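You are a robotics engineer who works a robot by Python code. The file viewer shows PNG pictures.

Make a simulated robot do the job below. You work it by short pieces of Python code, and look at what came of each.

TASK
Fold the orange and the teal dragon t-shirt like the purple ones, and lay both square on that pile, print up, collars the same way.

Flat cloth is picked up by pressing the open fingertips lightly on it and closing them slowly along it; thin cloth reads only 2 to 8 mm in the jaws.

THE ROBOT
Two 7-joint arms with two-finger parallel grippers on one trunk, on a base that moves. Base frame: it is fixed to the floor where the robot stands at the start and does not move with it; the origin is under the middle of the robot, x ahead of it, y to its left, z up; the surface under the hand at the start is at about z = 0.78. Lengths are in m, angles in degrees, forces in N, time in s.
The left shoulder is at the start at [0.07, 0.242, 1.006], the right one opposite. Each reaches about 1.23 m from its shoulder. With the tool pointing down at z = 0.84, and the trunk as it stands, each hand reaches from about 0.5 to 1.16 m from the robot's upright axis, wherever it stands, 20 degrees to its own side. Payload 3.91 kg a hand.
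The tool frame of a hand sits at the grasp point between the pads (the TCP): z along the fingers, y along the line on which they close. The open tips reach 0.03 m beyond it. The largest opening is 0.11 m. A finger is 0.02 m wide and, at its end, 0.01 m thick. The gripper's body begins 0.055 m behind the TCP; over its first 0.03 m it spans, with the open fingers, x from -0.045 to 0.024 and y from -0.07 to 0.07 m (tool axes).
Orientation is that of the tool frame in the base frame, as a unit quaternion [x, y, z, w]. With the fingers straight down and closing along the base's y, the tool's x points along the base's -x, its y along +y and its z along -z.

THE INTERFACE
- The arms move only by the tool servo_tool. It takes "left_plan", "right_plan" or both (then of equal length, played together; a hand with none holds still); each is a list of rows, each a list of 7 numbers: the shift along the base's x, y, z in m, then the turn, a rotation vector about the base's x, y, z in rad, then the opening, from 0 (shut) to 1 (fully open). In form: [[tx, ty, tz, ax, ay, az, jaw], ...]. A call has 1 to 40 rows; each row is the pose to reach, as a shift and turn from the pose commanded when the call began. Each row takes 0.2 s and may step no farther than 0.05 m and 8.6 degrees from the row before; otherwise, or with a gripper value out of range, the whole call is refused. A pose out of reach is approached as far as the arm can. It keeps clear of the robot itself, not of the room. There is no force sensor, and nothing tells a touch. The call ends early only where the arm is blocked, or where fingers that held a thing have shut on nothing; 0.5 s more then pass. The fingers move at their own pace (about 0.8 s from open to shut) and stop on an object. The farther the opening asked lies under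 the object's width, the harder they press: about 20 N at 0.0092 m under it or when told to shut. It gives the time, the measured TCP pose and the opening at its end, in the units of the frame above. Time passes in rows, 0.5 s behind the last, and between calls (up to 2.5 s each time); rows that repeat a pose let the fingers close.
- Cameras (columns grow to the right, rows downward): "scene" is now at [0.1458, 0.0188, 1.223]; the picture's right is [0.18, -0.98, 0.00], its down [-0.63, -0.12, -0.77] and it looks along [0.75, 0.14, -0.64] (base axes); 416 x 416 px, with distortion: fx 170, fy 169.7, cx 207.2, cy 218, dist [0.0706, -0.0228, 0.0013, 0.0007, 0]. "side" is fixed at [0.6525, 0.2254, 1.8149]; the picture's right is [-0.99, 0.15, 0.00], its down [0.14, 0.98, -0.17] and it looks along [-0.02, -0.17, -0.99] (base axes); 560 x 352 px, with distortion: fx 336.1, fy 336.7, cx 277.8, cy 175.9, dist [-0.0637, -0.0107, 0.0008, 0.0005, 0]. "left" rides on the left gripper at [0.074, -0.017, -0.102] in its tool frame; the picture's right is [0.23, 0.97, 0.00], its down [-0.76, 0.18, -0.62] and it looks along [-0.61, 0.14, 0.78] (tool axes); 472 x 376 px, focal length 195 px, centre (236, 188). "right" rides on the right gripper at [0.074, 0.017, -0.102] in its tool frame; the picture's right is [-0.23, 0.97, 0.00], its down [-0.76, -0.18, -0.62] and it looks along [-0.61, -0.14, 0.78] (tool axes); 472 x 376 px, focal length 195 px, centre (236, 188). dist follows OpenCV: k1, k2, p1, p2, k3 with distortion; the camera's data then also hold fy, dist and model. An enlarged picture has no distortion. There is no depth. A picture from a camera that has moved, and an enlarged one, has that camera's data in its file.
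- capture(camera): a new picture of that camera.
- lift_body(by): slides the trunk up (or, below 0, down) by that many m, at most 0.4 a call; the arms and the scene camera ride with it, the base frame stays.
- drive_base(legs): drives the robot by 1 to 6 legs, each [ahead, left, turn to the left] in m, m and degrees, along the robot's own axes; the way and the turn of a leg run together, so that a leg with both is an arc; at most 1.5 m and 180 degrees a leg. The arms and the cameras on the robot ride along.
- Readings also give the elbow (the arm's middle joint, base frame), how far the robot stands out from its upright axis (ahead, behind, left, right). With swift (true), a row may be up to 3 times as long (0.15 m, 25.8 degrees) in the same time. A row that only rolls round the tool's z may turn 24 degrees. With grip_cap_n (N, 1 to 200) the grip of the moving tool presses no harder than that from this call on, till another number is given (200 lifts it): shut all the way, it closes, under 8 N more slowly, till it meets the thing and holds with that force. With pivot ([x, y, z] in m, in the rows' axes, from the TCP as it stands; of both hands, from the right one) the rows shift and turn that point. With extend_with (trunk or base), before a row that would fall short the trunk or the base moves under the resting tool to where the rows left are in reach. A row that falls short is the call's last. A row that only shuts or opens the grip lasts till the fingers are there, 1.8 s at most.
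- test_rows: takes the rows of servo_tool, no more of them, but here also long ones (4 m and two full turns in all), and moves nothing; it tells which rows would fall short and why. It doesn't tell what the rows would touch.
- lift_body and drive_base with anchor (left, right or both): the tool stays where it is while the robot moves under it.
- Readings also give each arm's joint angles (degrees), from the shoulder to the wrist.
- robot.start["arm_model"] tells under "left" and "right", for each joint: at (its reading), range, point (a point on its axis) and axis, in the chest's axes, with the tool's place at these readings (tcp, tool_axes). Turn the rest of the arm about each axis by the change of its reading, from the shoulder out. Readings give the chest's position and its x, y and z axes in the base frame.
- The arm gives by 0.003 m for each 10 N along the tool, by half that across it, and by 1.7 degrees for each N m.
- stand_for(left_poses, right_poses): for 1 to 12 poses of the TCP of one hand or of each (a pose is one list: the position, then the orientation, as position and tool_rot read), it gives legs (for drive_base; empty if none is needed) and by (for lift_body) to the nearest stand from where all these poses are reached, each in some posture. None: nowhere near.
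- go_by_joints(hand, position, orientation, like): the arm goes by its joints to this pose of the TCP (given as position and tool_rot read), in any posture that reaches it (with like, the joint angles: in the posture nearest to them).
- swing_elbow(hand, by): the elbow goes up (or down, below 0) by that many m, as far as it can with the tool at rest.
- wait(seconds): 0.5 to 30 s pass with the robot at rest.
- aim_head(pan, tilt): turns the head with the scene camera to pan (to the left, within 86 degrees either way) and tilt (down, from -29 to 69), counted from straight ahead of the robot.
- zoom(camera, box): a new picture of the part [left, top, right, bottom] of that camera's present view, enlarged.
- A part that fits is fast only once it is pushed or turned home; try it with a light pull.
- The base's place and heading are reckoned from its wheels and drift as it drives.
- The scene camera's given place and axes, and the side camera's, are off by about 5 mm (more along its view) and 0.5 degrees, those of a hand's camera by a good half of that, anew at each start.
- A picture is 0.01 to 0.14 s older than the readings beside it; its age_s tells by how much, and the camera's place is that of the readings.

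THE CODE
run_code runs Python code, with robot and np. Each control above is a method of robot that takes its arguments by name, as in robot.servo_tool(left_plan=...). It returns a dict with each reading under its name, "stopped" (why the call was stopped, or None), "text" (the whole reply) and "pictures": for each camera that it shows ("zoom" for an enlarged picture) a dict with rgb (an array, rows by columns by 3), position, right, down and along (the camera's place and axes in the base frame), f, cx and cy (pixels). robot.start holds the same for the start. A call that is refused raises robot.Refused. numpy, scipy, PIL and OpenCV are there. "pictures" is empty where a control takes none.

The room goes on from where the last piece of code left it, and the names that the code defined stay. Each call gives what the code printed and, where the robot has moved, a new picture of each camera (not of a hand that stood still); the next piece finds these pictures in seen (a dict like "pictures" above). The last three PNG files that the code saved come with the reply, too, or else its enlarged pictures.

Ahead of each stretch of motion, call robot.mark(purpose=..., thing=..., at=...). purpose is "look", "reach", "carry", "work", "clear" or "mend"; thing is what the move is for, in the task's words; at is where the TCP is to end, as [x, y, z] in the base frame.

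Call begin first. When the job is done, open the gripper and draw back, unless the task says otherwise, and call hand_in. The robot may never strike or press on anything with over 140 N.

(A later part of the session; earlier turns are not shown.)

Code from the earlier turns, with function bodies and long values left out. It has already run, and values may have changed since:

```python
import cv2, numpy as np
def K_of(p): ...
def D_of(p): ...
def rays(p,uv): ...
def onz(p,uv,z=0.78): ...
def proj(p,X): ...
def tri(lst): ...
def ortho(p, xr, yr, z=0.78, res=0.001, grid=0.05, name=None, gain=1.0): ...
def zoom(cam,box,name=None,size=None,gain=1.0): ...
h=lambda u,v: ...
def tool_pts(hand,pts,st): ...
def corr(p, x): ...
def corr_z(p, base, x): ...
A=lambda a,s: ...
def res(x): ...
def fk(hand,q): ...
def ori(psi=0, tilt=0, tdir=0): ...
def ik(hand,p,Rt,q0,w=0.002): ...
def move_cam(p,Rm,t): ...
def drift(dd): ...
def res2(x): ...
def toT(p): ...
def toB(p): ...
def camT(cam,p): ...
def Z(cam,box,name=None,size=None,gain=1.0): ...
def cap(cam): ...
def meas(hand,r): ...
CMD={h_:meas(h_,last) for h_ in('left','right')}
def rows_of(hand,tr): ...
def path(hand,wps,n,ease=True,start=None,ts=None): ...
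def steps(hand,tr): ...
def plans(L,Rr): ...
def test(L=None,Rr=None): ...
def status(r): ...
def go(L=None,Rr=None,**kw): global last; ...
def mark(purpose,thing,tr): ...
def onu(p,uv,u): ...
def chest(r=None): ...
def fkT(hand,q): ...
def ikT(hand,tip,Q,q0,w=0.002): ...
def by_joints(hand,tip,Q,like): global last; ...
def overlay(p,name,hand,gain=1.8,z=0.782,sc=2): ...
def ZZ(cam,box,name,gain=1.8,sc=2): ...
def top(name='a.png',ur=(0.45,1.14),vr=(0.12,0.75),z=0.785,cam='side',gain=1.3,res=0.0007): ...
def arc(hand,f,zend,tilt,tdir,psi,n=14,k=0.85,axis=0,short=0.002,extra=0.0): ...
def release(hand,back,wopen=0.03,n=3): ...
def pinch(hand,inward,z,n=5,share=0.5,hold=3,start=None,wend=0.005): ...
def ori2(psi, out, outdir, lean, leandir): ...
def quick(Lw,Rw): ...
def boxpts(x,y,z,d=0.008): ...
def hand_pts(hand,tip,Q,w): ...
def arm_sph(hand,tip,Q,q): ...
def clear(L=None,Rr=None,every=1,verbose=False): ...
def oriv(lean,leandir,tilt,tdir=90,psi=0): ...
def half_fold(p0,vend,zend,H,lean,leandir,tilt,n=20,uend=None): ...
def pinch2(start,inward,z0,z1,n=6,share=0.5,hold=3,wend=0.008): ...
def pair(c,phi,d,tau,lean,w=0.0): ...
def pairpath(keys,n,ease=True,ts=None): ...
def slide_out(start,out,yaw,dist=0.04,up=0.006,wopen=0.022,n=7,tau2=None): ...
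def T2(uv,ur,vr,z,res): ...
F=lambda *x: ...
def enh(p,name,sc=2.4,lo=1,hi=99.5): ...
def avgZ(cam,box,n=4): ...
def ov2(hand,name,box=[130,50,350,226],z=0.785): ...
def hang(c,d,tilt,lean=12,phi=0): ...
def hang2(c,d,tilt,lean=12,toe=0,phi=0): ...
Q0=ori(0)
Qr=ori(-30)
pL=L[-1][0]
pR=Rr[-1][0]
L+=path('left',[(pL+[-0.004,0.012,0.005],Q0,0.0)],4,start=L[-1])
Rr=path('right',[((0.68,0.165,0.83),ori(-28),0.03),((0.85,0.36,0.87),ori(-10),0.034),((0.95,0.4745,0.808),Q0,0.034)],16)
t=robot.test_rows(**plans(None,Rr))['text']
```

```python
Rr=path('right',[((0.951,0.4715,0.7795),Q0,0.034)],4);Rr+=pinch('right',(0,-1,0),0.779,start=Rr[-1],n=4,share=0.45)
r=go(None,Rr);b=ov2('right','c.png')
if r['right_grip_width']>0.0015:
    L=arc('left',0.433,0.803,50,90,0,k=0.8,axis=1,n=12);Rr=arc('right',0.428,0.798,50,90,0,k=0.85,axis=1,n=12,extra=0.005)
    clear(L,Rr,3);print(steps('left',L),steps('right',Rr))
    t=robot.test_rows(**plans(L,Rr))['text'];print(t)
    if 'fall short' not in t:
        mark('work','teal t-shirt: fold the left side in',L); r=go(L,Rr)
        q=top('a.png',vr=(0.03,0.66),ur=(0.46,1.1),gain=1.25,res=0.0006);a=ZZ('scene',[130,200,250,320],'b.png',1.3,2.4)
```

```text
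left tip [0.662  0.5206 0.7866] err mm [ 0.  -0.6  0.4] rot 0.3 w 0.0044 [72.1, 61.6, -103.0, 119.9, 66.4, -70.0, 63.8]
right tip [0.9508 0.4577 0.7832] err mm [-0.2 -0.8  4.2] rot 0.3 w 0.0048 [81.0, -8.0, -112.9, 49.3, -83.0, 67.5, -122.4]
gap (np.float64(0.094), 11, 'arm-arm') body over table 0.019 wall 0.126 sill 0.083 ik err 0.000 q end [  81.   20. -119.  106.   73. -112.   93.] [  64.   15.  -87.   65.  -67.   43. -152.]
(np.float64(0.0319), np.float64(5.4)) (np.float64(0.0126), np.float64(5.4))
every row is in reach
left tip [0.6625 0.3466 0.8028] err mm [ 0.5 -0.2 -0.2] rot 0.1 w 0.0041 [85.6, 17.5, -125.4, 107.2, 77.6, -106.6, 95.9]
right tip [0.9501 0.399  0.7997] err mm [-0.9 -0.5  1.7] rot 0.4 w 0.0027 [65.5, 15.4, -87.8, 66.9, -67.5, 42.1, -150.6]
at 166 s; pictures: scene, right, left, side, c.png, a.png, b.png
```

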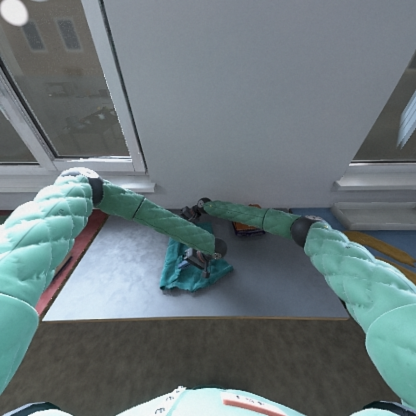

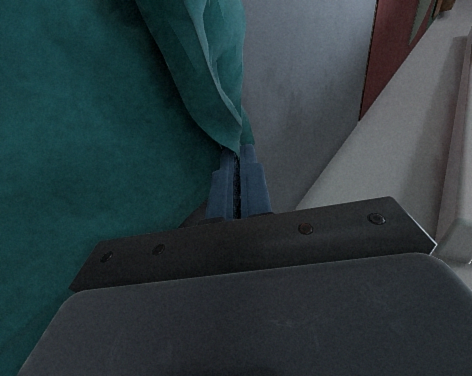

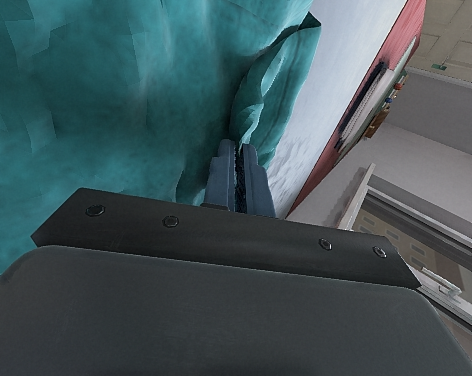

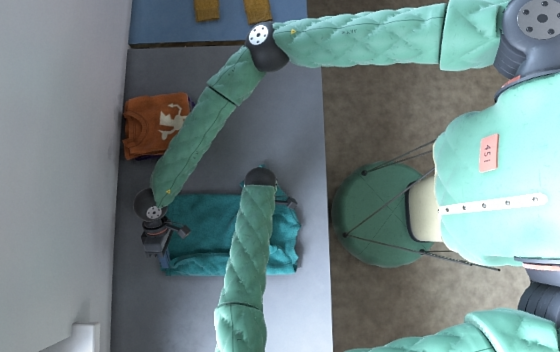

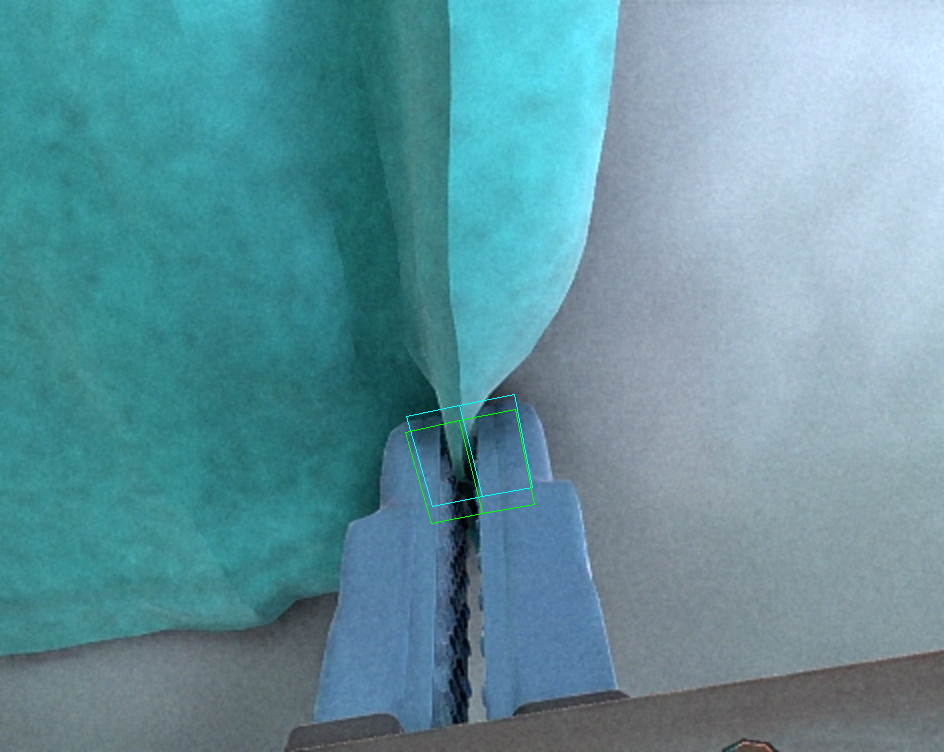

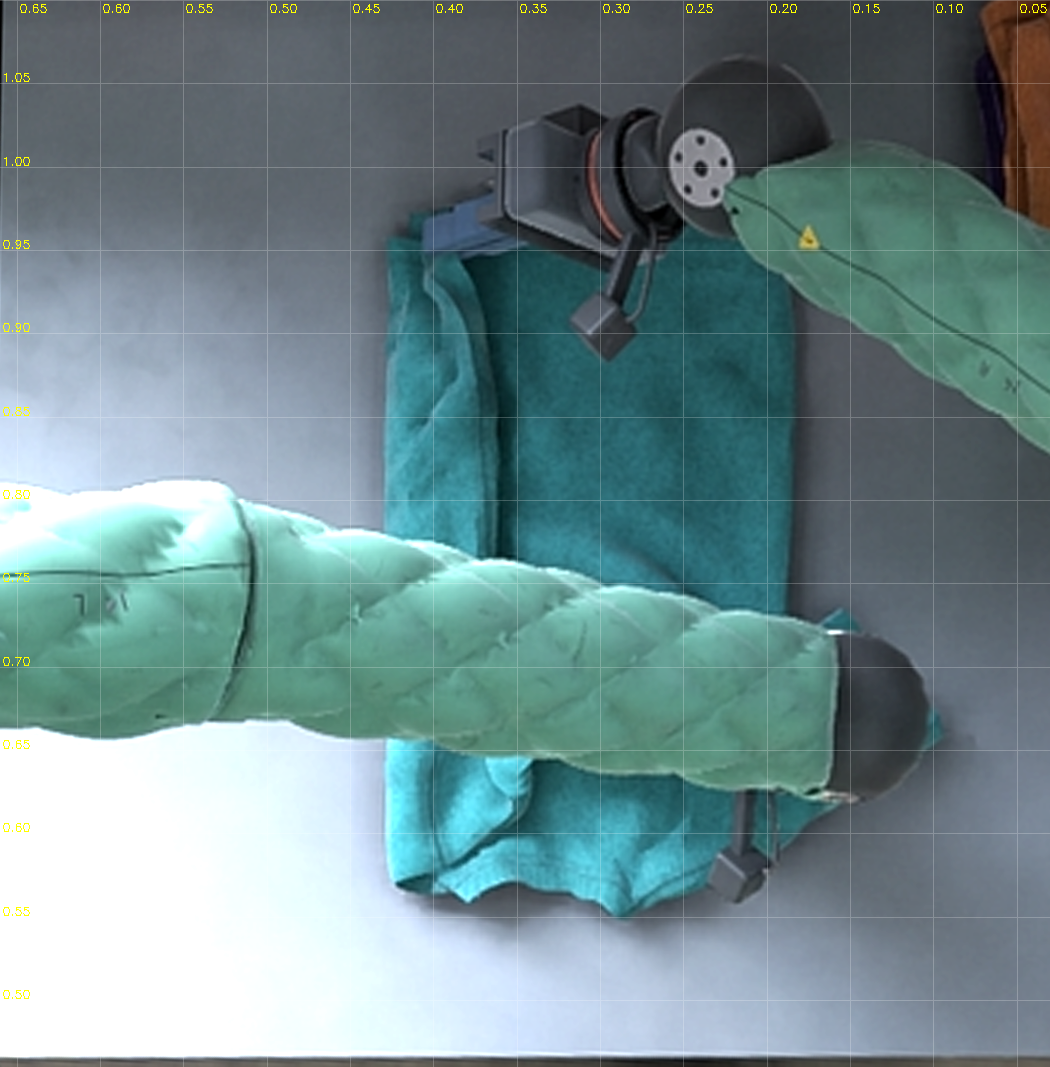

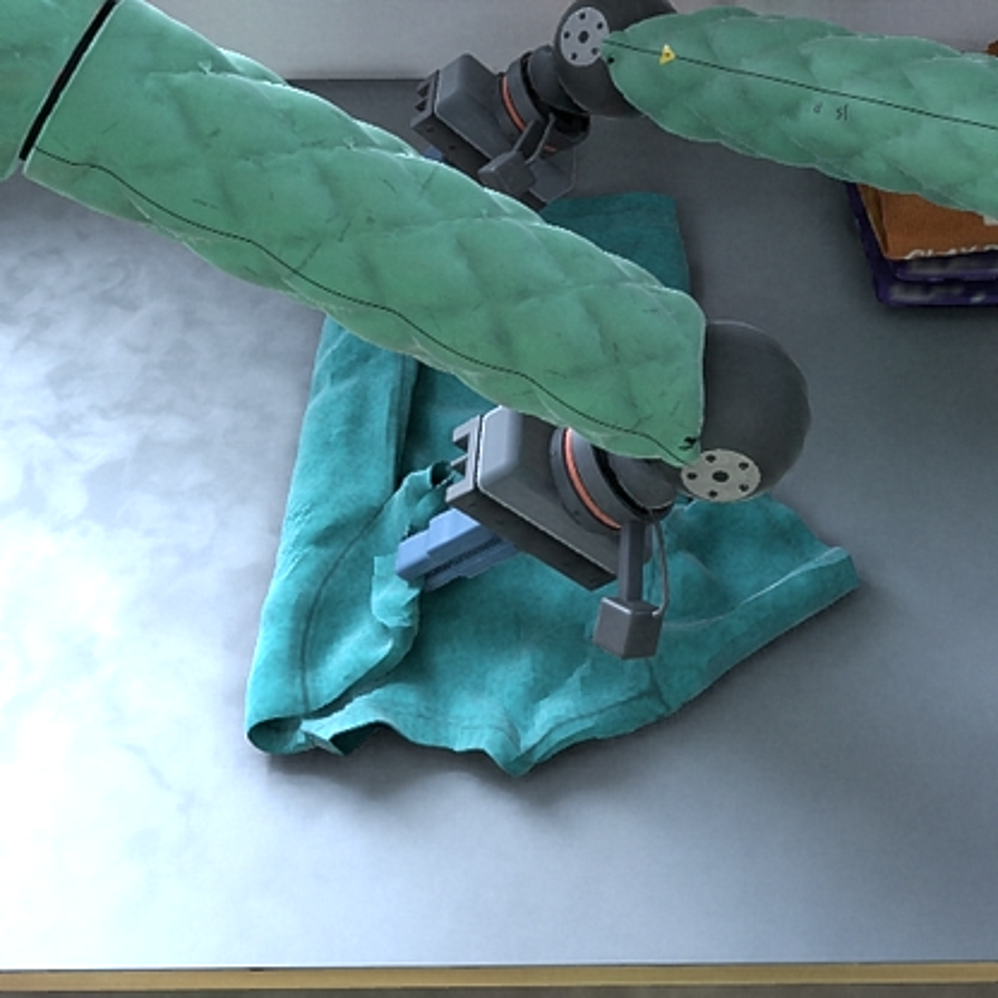

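```python
pL,QL,_=CMD['left'];pR,QR,_=CMD['right']
L=[(pL+[0,-0.001,0.001],QL,0.016),(pL+[0,-0.002,0.002],QL,0.017)];Rr=[(pR+[0,-0.001,0.001],QR,0.016),(pR+[0,-0.002,0.002],QR,0.017)]
L+=path('left',[(pL+[0,-0.058,0.001],ori(0,48,90),0.017),(pL+[0,-0.11,0.04],ori(0,30,90),0.03),((0.662,0.135,0.835),ori(0,4,90),0.036)],13,start=L[-1],ts=[4,8,13])
Rr+=path('right',[(pR+[0,-0.04,0.001],ori(0,48,90),0.017),(pR+[0,-0.09,0.04],ori(0,30,90),0.03),((0.95,0.205,0.825),ori(0,4,90),0.036)],13,start=Rr[-1],ts=[4,8,13])
clear(L,Rr,3,True);print(steps('left',L),steps('right',Rr))
def pile_gap(hand,tr):
    g=9
    for p,Q,w in tr:
        X=np.vstack([hand_pts(hand,p,Q,w)]); d=np.maximum(np.maximum(np.array([0.855,-0.125,0.78])-X,X-np.array([1.1,0.088,0.865])),0); g=min(g,np.linalg.norm(d,axis=1).min())
        X=p-Q.apply([0,0,0.22]); d=np.maximum(np.maximum(np.array([0.855,-0.125,0.78])-X,X-np.array([1.1,0.088,0.865])),0); g=min(g,np.linalg.norm(d)-0.05)
    return round(g,3)
print('pile gap',pile_gap('right',Rr))
t=robot.test_rows(**plans(L,Rr))['text'];print(t)
if 'fall short' not in t:
    mark('clear','teal t-shirt, left side',L[:7]); r=go(L[:7],Rr[:7])
    mark('reach','teal t-shirt, right sleeve and hem corner',L); r=go(L[7:],Rr[7:])
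    q=top('a.png',vr=(0.03,0.66),ur=(0.46,1.1),gain=1.25,res=0.0006);a=ov2('left','b.png');b=ov2('right','c.png')
```

```text
0 arm-arm 0.096 [  85.   17. -125.  107.   77. -106.   95.] [  65.   15.  -87.   65.  -67.   42. -152.]
3 arm-arm 0.091 [  85.   16. -124.  106.   78. -106.   96.] [  65.   16.  -88.   66.  -67.   43. -152.]
6 arm-arm 0.087 [  84.   14. -122.  104.   79. -105.   96.] [  67.   18.  -90.   68.  -69.   44. -149.]
9 arm-arm 0.102 [  85.   18. -114.  109.   79.  -95.   95.] [  78.   20.  -99.   74.  -79.   52. -133.]
12 arm-arm 0.108 [  82.   19. -108.  110.   76.  -84.   94.] [  83.   19. -107.   75.  -85.   61. -126.]
14 arm-arm 0.109 [  80.   19. -106.  110.   74.  -79.   94.] [  85.   19. -110.   75.  -87.   64. -124.]
gap (np.float64(0.087), 6, 'arm-arm') body over table 0.020 wall 0.126 sill 0.173 ik err 0.000 q end [  80.   19. -106.  110.   74.  -79.   94.] [  85.   19. -110.   75.  -87.   64. -124.]
(np.float64(0.0244), np.float64(6.2)) (np.float64(0.0246), np.float64(6.2))
pile gap 0.061
every row is in reach
left tip [0.6623 0.2815 0.8058] err mm [ 0.3 -0.5  0. ] rot 0.3 w 0.0173 [84.0, 13.7, -121.3, 104.7, 79.2, -106.0, 96.6]
right tip [0.95   0.354  0.8031] err mm [-1.   0.1  2.3] rot 0.5 w 0.0197 [68.0, 19.1, -90.9, 70.3, -68.7, 42.5, -147.5]
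left tip [0.6623 0.1344 0.8354] err mm [ 0.3 -0.6  0.4] rot 0.3 w 0.0364 [80.1, 19.2, -106.0, 110.4, 73.7, -79.8, 94.7]
right tip [0.9491 0.2045 0.8275] err mm [-0.9 -0.5  2.5] rot 0.4 w 0.0347 [86.8, 19.7, -112.1, 77.1, -85.6, 62.9, -123.3]
at 171 s; pictures: scene, right, left, side, a.png, b.png, c.png
```

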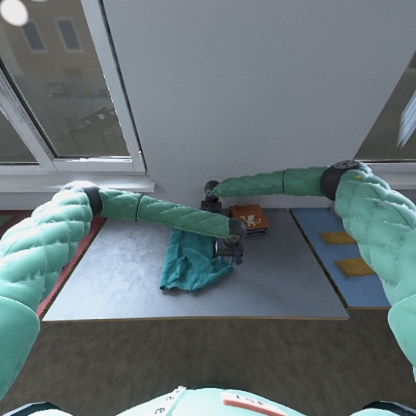

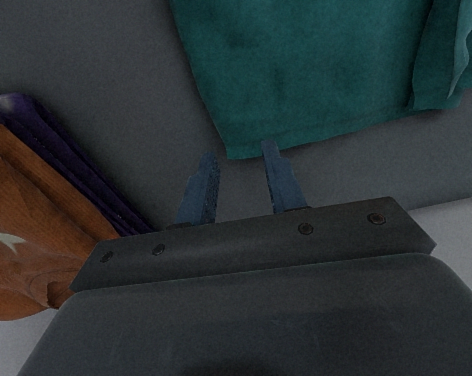

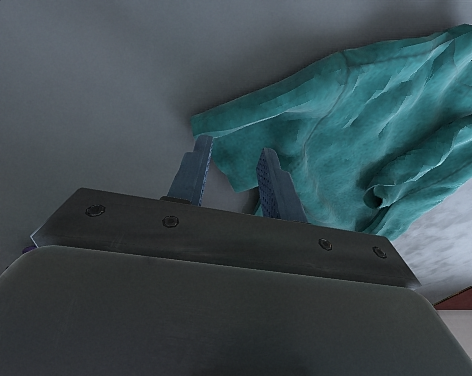

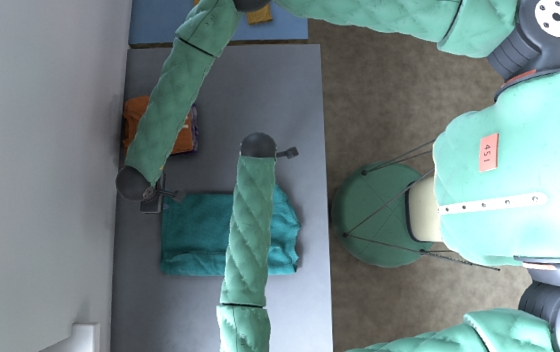

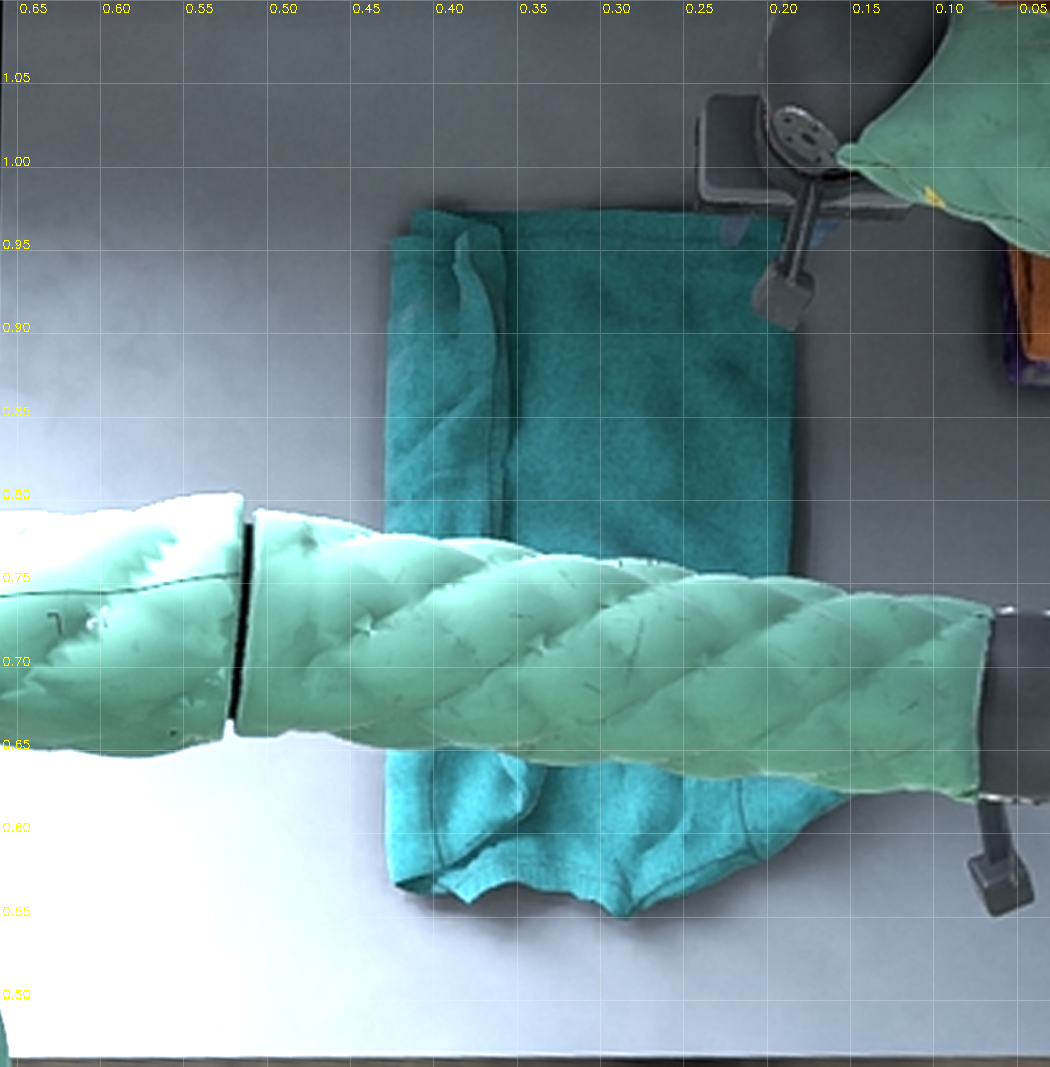

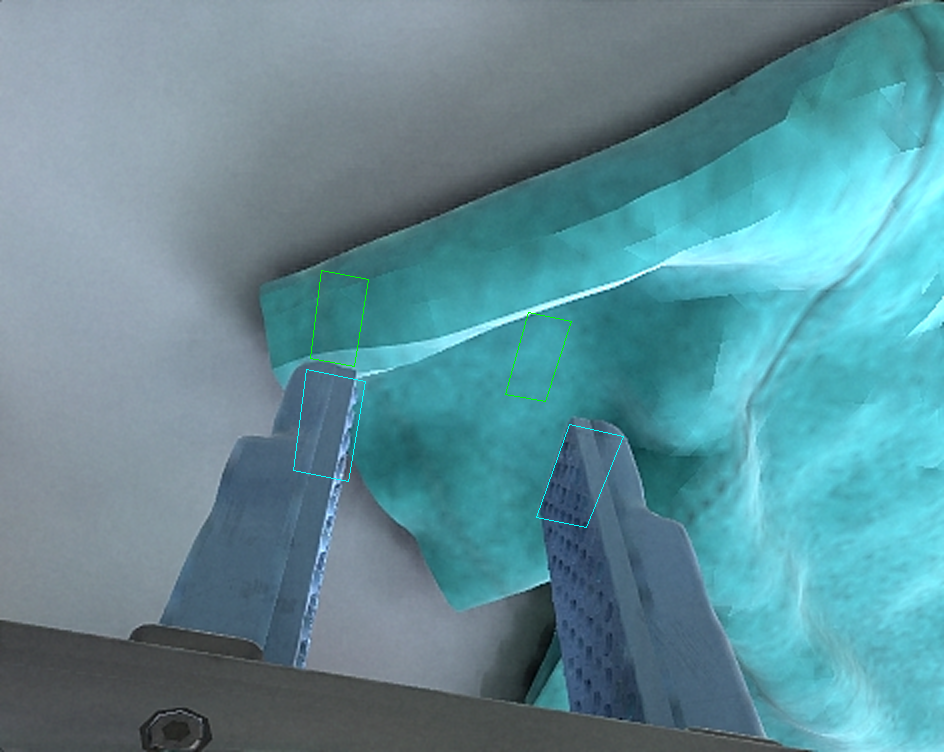

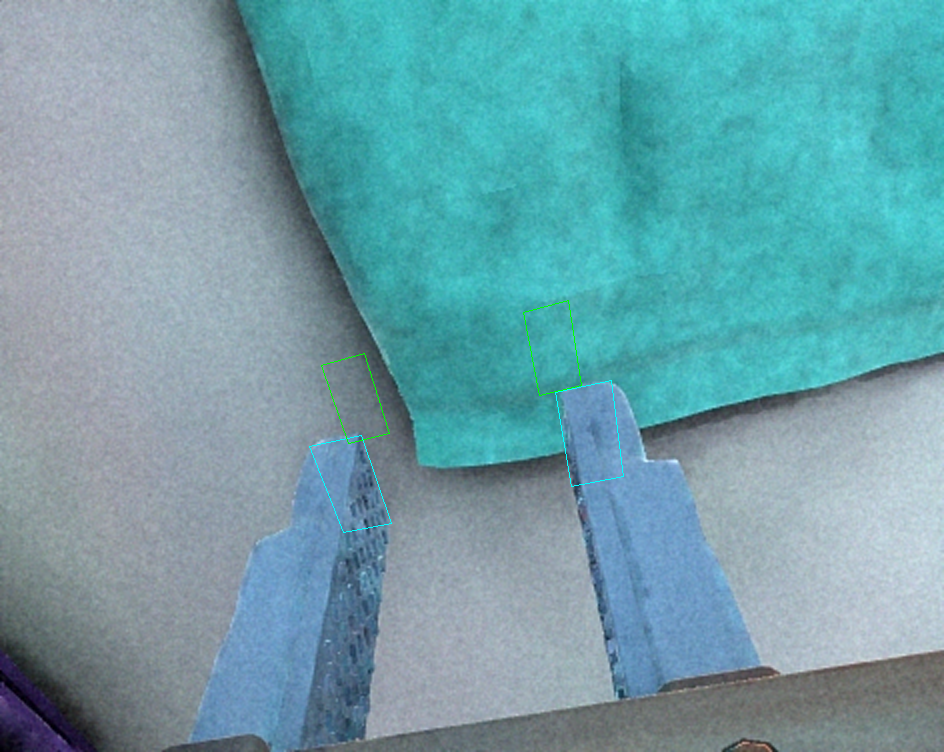

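```python
s1_=avgZ('left',[330,90,472,260],2);enh(s1_,'a.png')
s2_=avgZ('scene',[150,228,225,303],2);enh(s2_,'b.png')
s3_=avgZ('right',[370,0,472,130],2);enh(s3_,'c.png',2)
```

```text
at 171 s; pictures: a.png, b.png, c.png
```

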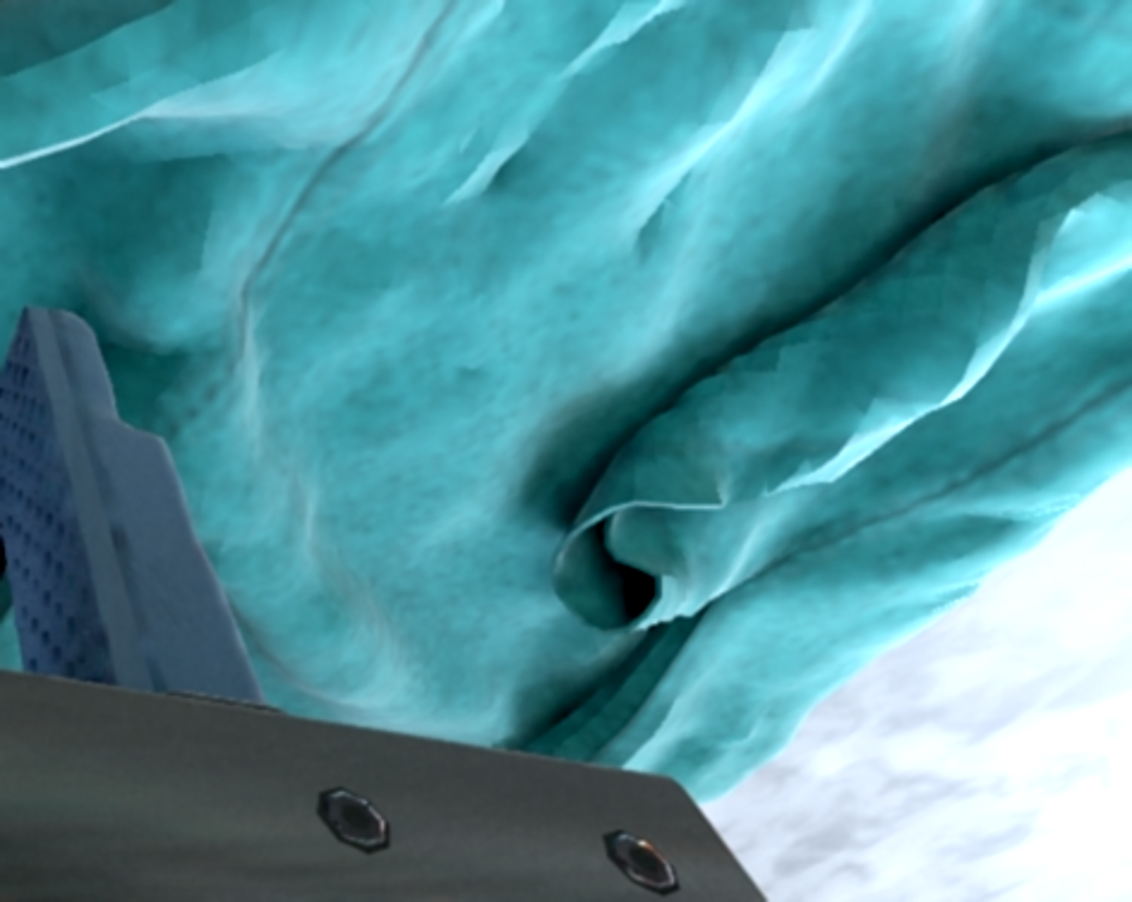

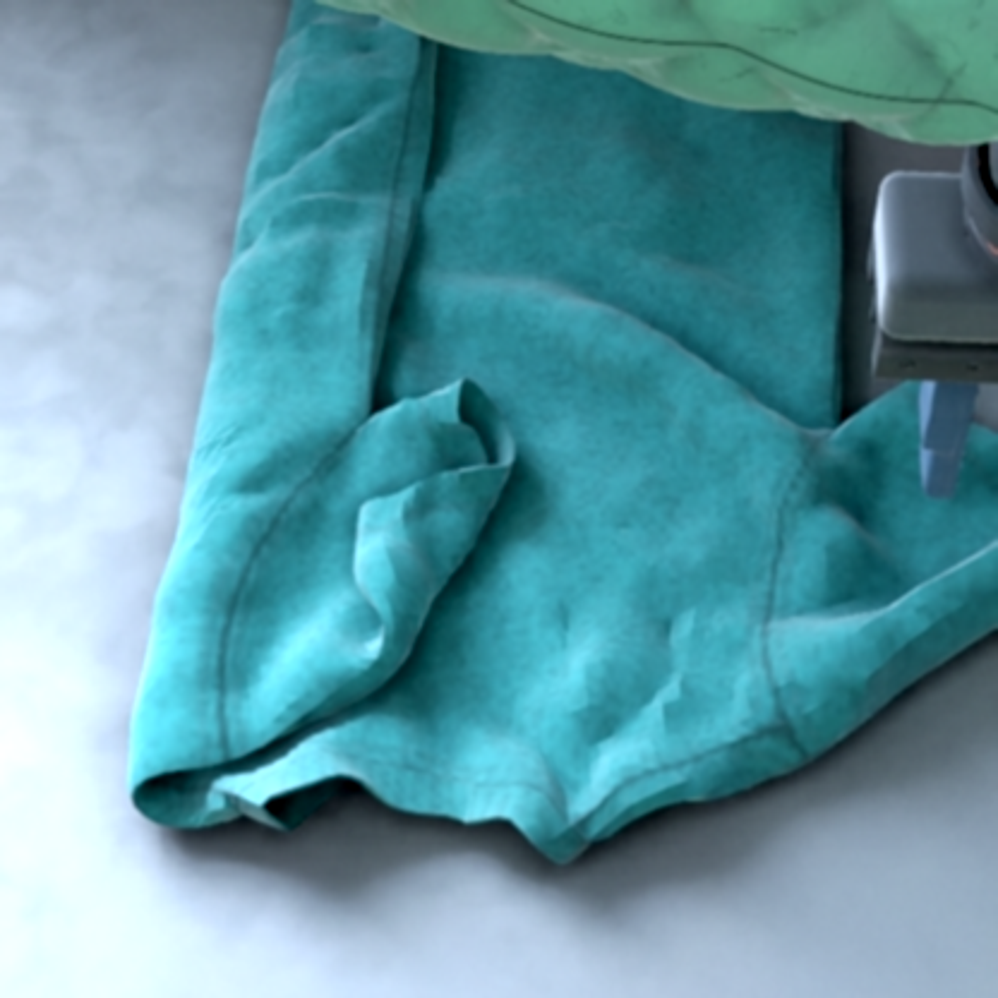

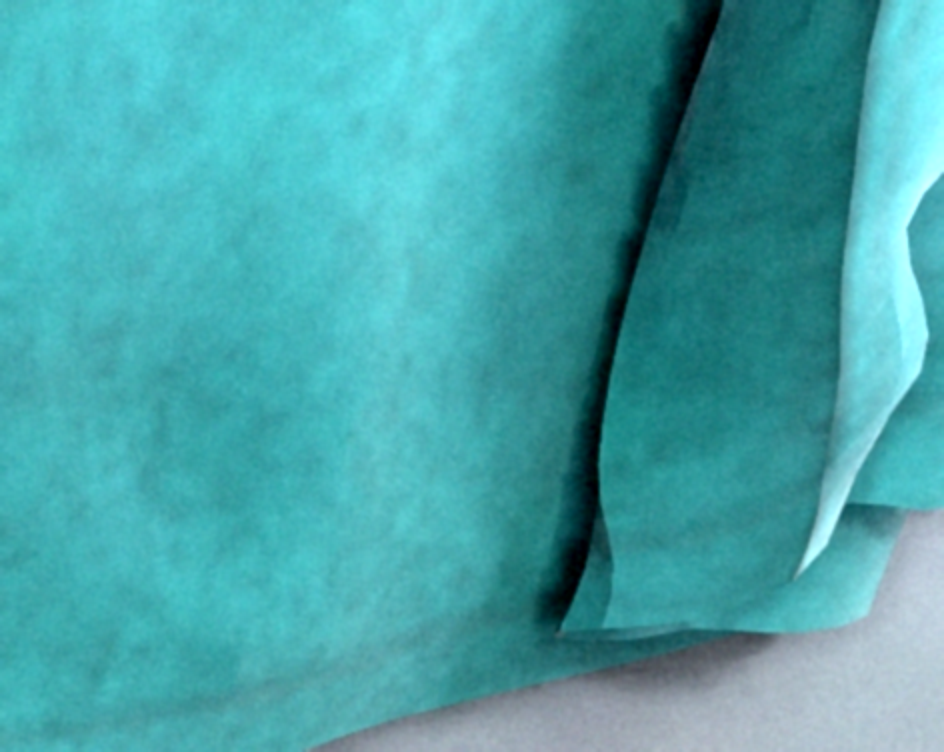

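```python
L=path('left',[((0.668,0.116,0.812),Q0,0.04),((0.668,0.114,0.781),Q0,0.04)],6);L+=pinch('left',(0,1,0),0.781,start=L[-1],share=0.45)
Rr=path('right',[((0.951,0.203,0.80),Q0,0.036),((0.951,0.2025,0.779),Q0,0.036)],6);Rr+=pinch('right',(0,1,0),0.779,start=Rr[-1],share=0.45)
print('pile gap',pile_gap('right',Rr))
r=go(L,Rr)
a=ov2('left','b.png');b=ov2('right','c.png');q=top('a.png',vr=(0.03,0.66),ur=(0.46,1.1),gain=1.25,res=0.0006)
```

```text
pile gap 0.056
left tip [0.6686 0.1292 0.7823] err mm [ 0.6 -0.6  1.3] rot 0.3 w 0.0044 [76.0, 19.7, -106.9, 107.2, 69.9, -74.1, 92.5]
right tip [0.95   0.2161 0.7824] err mm [-1.  -0.3  3.4] rot 0.3 w 0.0048 [84.4, 15.7, -114.1, 72.5, -87.9, 63.7, -122.2]
at 179 s; pictures: scene, right, left, side, b.png, c.png, a.png
```

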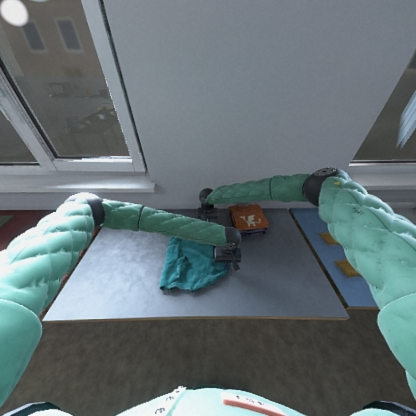

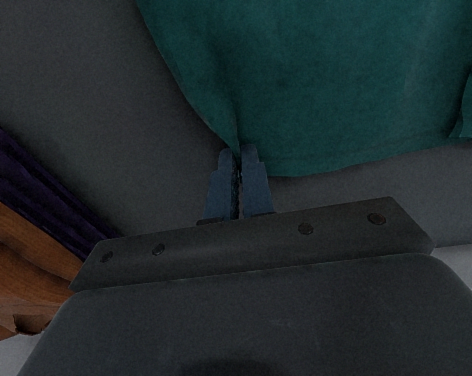

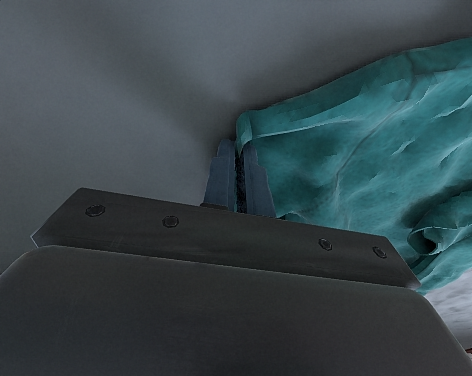

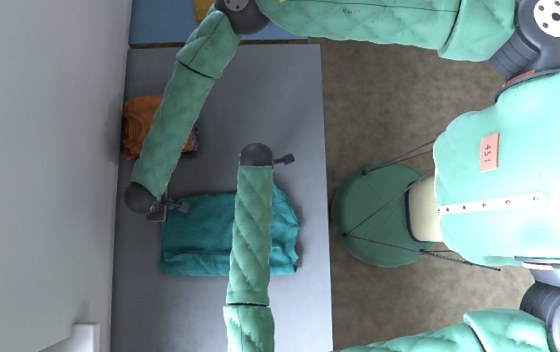

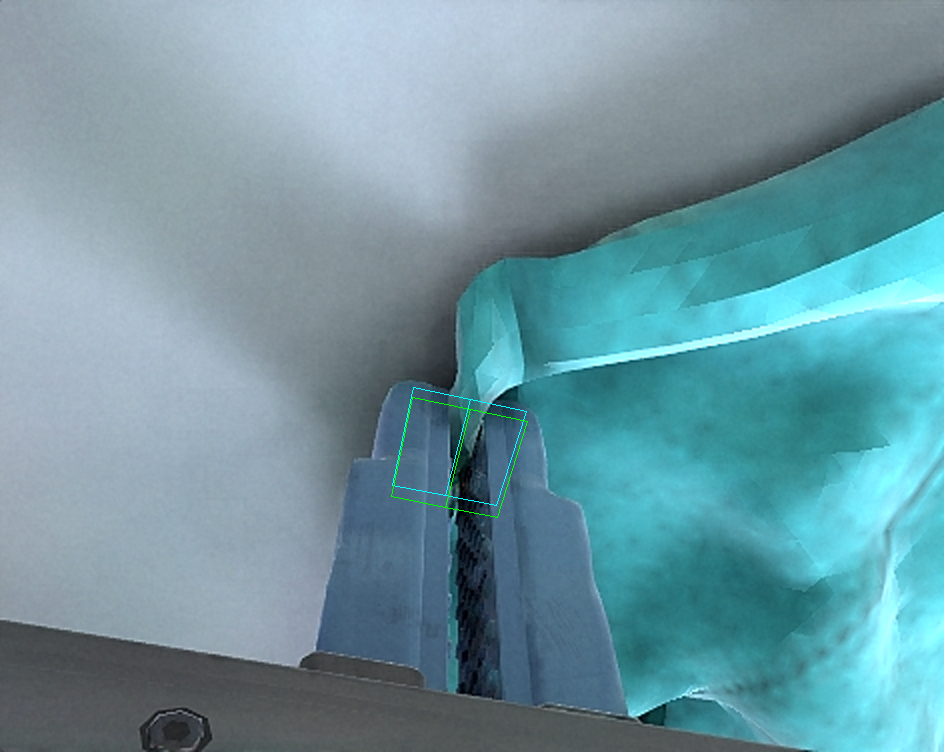

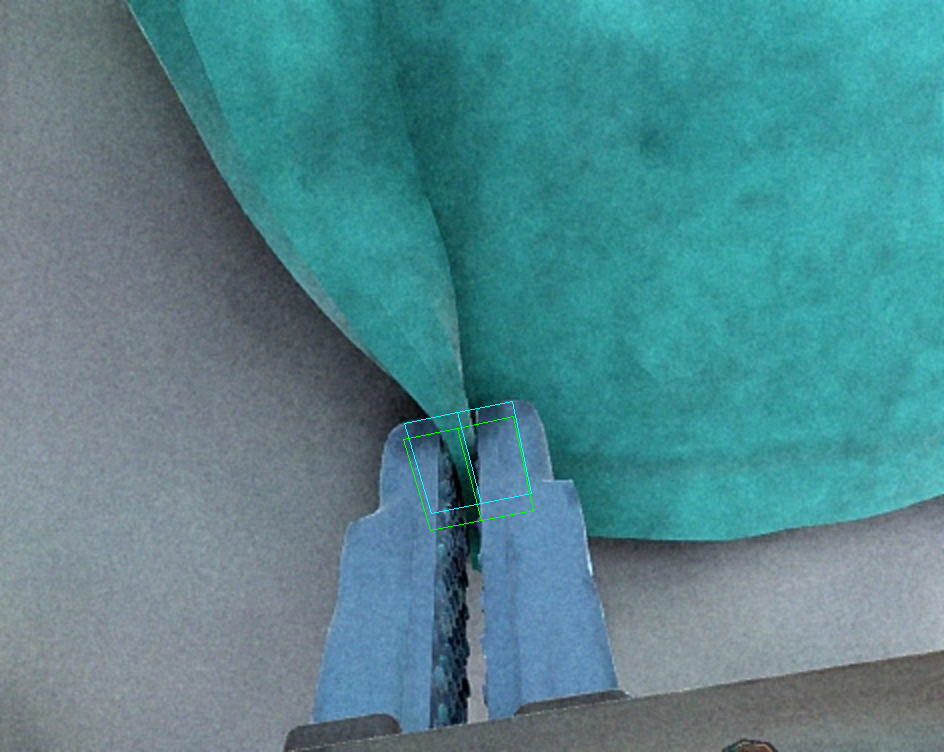

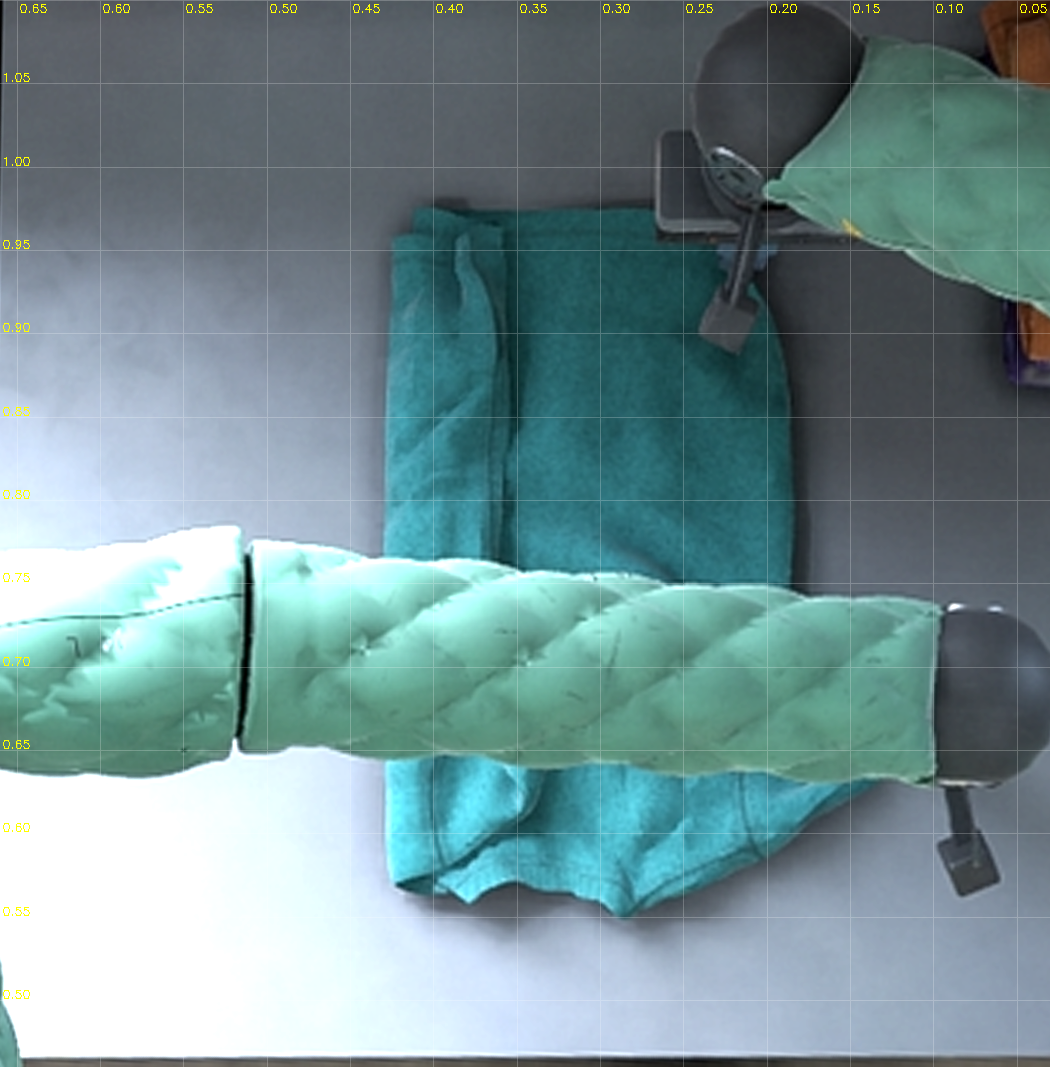

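```python
for tl in (50,44,38):
    L=arc('left',0.247,0.806,52,-90,0,k=0.8,axis=1,n=14);Rr=arc('right',0.254,0.798,tl,-90,0,k=0.85,axis=1,n=14,extra=0.004)
    t=robot.test_rows(**plans(L,Rr))['text'];print(tl,t)
    if 'fall short' not in t: break
g_=clear(L,Rr,3);print(steps('left',L),steps('right',Rr))
if 'fall short' not in t and g_>0.02:
    mark('work','teal t-shirt: fold the right side in',L); r=go(L,Rr)
    q=top('a.png',vr=(0.03,0.66),ur=(0.46,1.1),gain=1.25,res=0.0006);a=ZZ('scene',[130,200,250,320],'b.png',1.3,2.4)
```

```text
50 every row is in reach
gap (np.float64(0.106), 0, 'arm-arm') body over table 0.019 wall 0.126 sill 0.082 ik err 0.000 q end [ 54.  61. -88. 113. 111. -34.  24.] [  80.  -16. -132.   39.  -93.  100. -124.]
(np.float64(0.0359), np.float64(4.8)) (np.float64(0.0129), np.float64(4.6))
left tip [0.668  0.3622 0.8065] err mm [ 0.  -0.   0.5] rot 0.1 w 0.0041 [57.3, 60.6, -91.3, 114.2, 110.6, -32.5, 25.3]
right tip [0.9501 0.2905 0.8004] err mm [-0.9  0.9  2.4] rot 0.1 w 0.0041 [80.5, -13.0, -126.6, 42.7, -97.8, 101.8, -121.6]
at 184 s; pictures: scene, right, left, side, a.png, b.png
```

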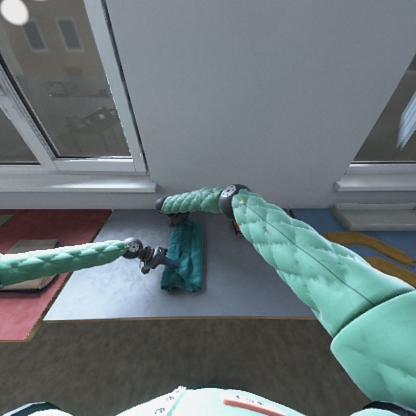

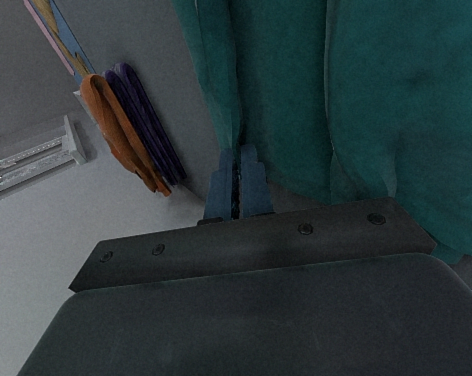

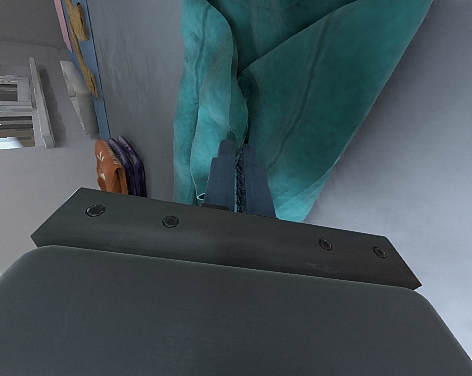

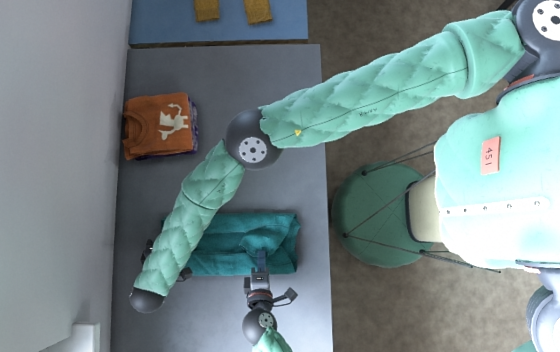

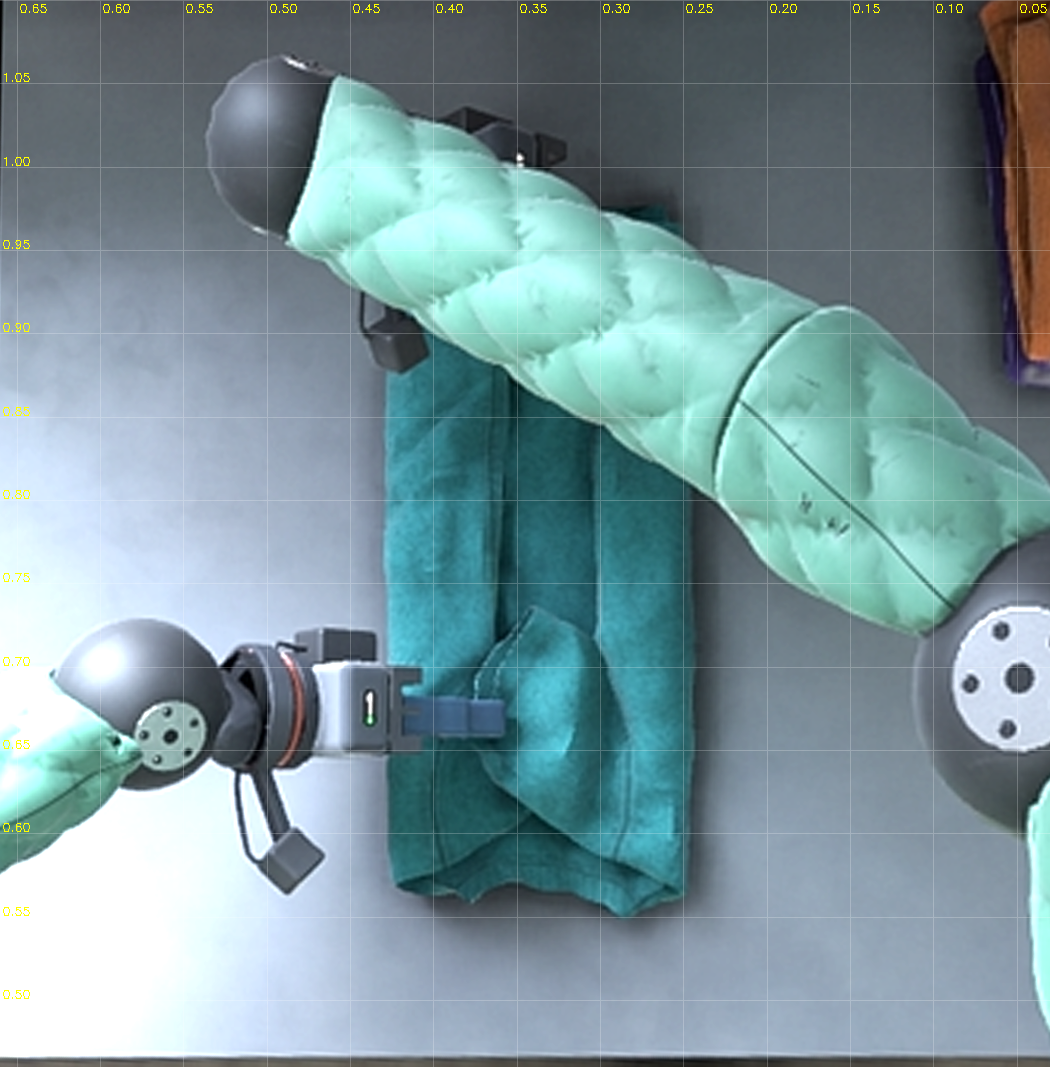

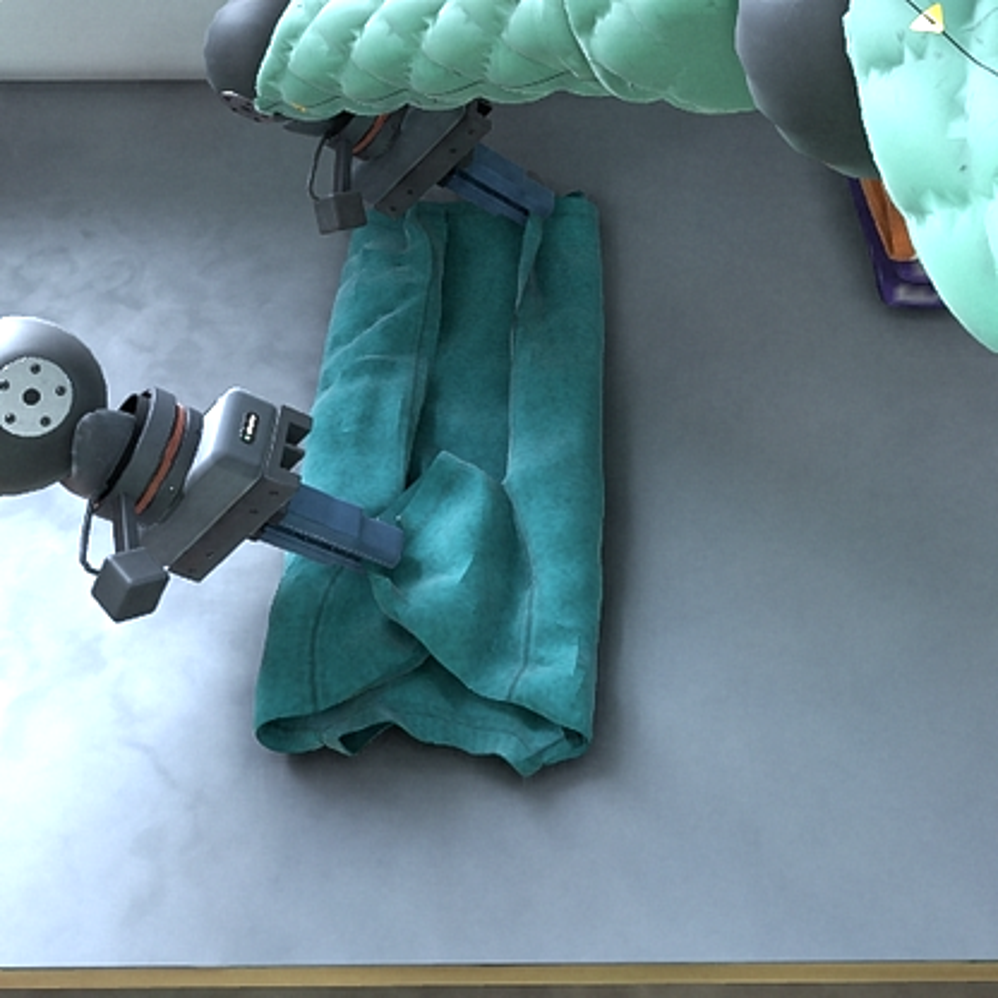

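```python
pL,QL,_=CMD['left'];pR,QR,_=CMD['right']
L=[(pL+[0,0.006,0.002],QL,0.0),(pL+[0,0.008,0.005],QL,0.016),(pL+[0,0.009,0.008],QL,0.017)]
Rr=[(pR+[0,0.005,0.0],QR,0.0),(pR+[0,0.007,0.002],QR,0.016),(pR+[0,0.008,0.003],QR,0.017)]
L+=path('left',[(pL+[0,0.046,0.009],ori(0,50,-90),0.017),(pL+[-0.01,0.075,0.05],ori(-8,32,-90),0.03)],7,start=L[-1])
Rr+=path('right',[(pR+[0,0.036,0.003],ori(0,42,-90),0.017),(pR+[-0.03,0.045,0.06],ori(-5,24,-90),0.03)],7,start=Rr[-1])
QLs=ori(-90,14,-90);QRs=ori(-90,13,90)
L2=path('left',[((0.61,0.43,0.86),ori(-50,22,-90),0.04),((0.576,0.411,0.818),QLs,0.044)],15,start=L[-1])
R2=path('right',[((0.74,0.265,0.875),ori(-48,3,90),0.04),((0.571,0.268,0.818),QRs,0.044)],15,start=Rr[-1])
g_=clear(L+L2,Rr+R2,2,True);print(steps('left',L+L2),steps('right',Rr+R2))
t=robot.test_rows(**plans(L+L2,Rr+R2))['text'];print(t)
```

```text
0 hand-hand 0.138 [ 57.  61. -91. 113. 112. -33.  23.] [  79.  -15. -127.   38.  -98.  102. -124.]
2 hand-hand 0.138 [ 57.  61. -91. 114. 112. -34.  24.] [  79.  -15. -127.   38.  -98.  102. -124.]
4 hand-hand 0.138 [ 57.  64. -90. 113. 113. -36.  22.] [  79.  -15. -124.   39.  -97.   99. -123.]
6 hand-hand 0.138 [ 62.  65. -92. 116. 102. -40.  30.] [  82.  -10. -119.   48.  -95.   94. -118.]
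8 hand-hand 0.132 [ 66.  66. -93. 120.  93. -46.  37.] [  85.   -4. -115.   59.  -93.   90. -111.]
10 hand-hand 0.127 [ 67.  66. -94. 121.  90. -49.  37.] [  87.    1. -113.   67.  -92.   88. -104.]
12 hand-hand 0.122 [ 68.  66. -94. 123.  87. -51.  31.] [  88.    7. -111.   77.  -91.   85.  -92.]
14 hand-hand 0.118 [ 69.  66. -95. 125.  84. -53.  24.] [  87.   14. -109.   88.  -92.   80.  -77.]
16 hand-hand 0.11 [ 69.  66. -97. 127.  79. -55.  15.] [  86.   22. -107.  100.  -96.   74.  -59.]
18 hand-hand 0.093 [ 70.  65. -98. 129.  76. -58.   5.] [  84.   26. -106.  110. -101.   70.  -38.]
20 hand-hand 0.075 [  71.   63. -100.  130.   72.  -59.   -5.] [  80.   28. -105.  116. -107.   68.  -18.]
22 hand-hand 0.063 [  71.   62. -102.  130.   69.  -60.  -11.] [  76.   30. -105.  121. -113.   67.   -4.]
24 hand-hand 0.057 [  70.   61. -104.  130.   66.  -60.  -16.] [  72.   31. -104.  124. -118.   67.    8.]
gap (np.float64(0.057), 24, 'hand-hand') body over table 0.019 wall 0.126 sill 0.075 ik err 0.000 q end [  70.   61. -104.  130.   66.  -60.  -16.] [  72.   31. -104.  124. -118.   67.    8.]
(np.float64(0.0177), np.float64(7.5)) (np.float64(0.0323), np.float64(8.4))
every row is in reach
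at 184 s; pictures: scene, side
```

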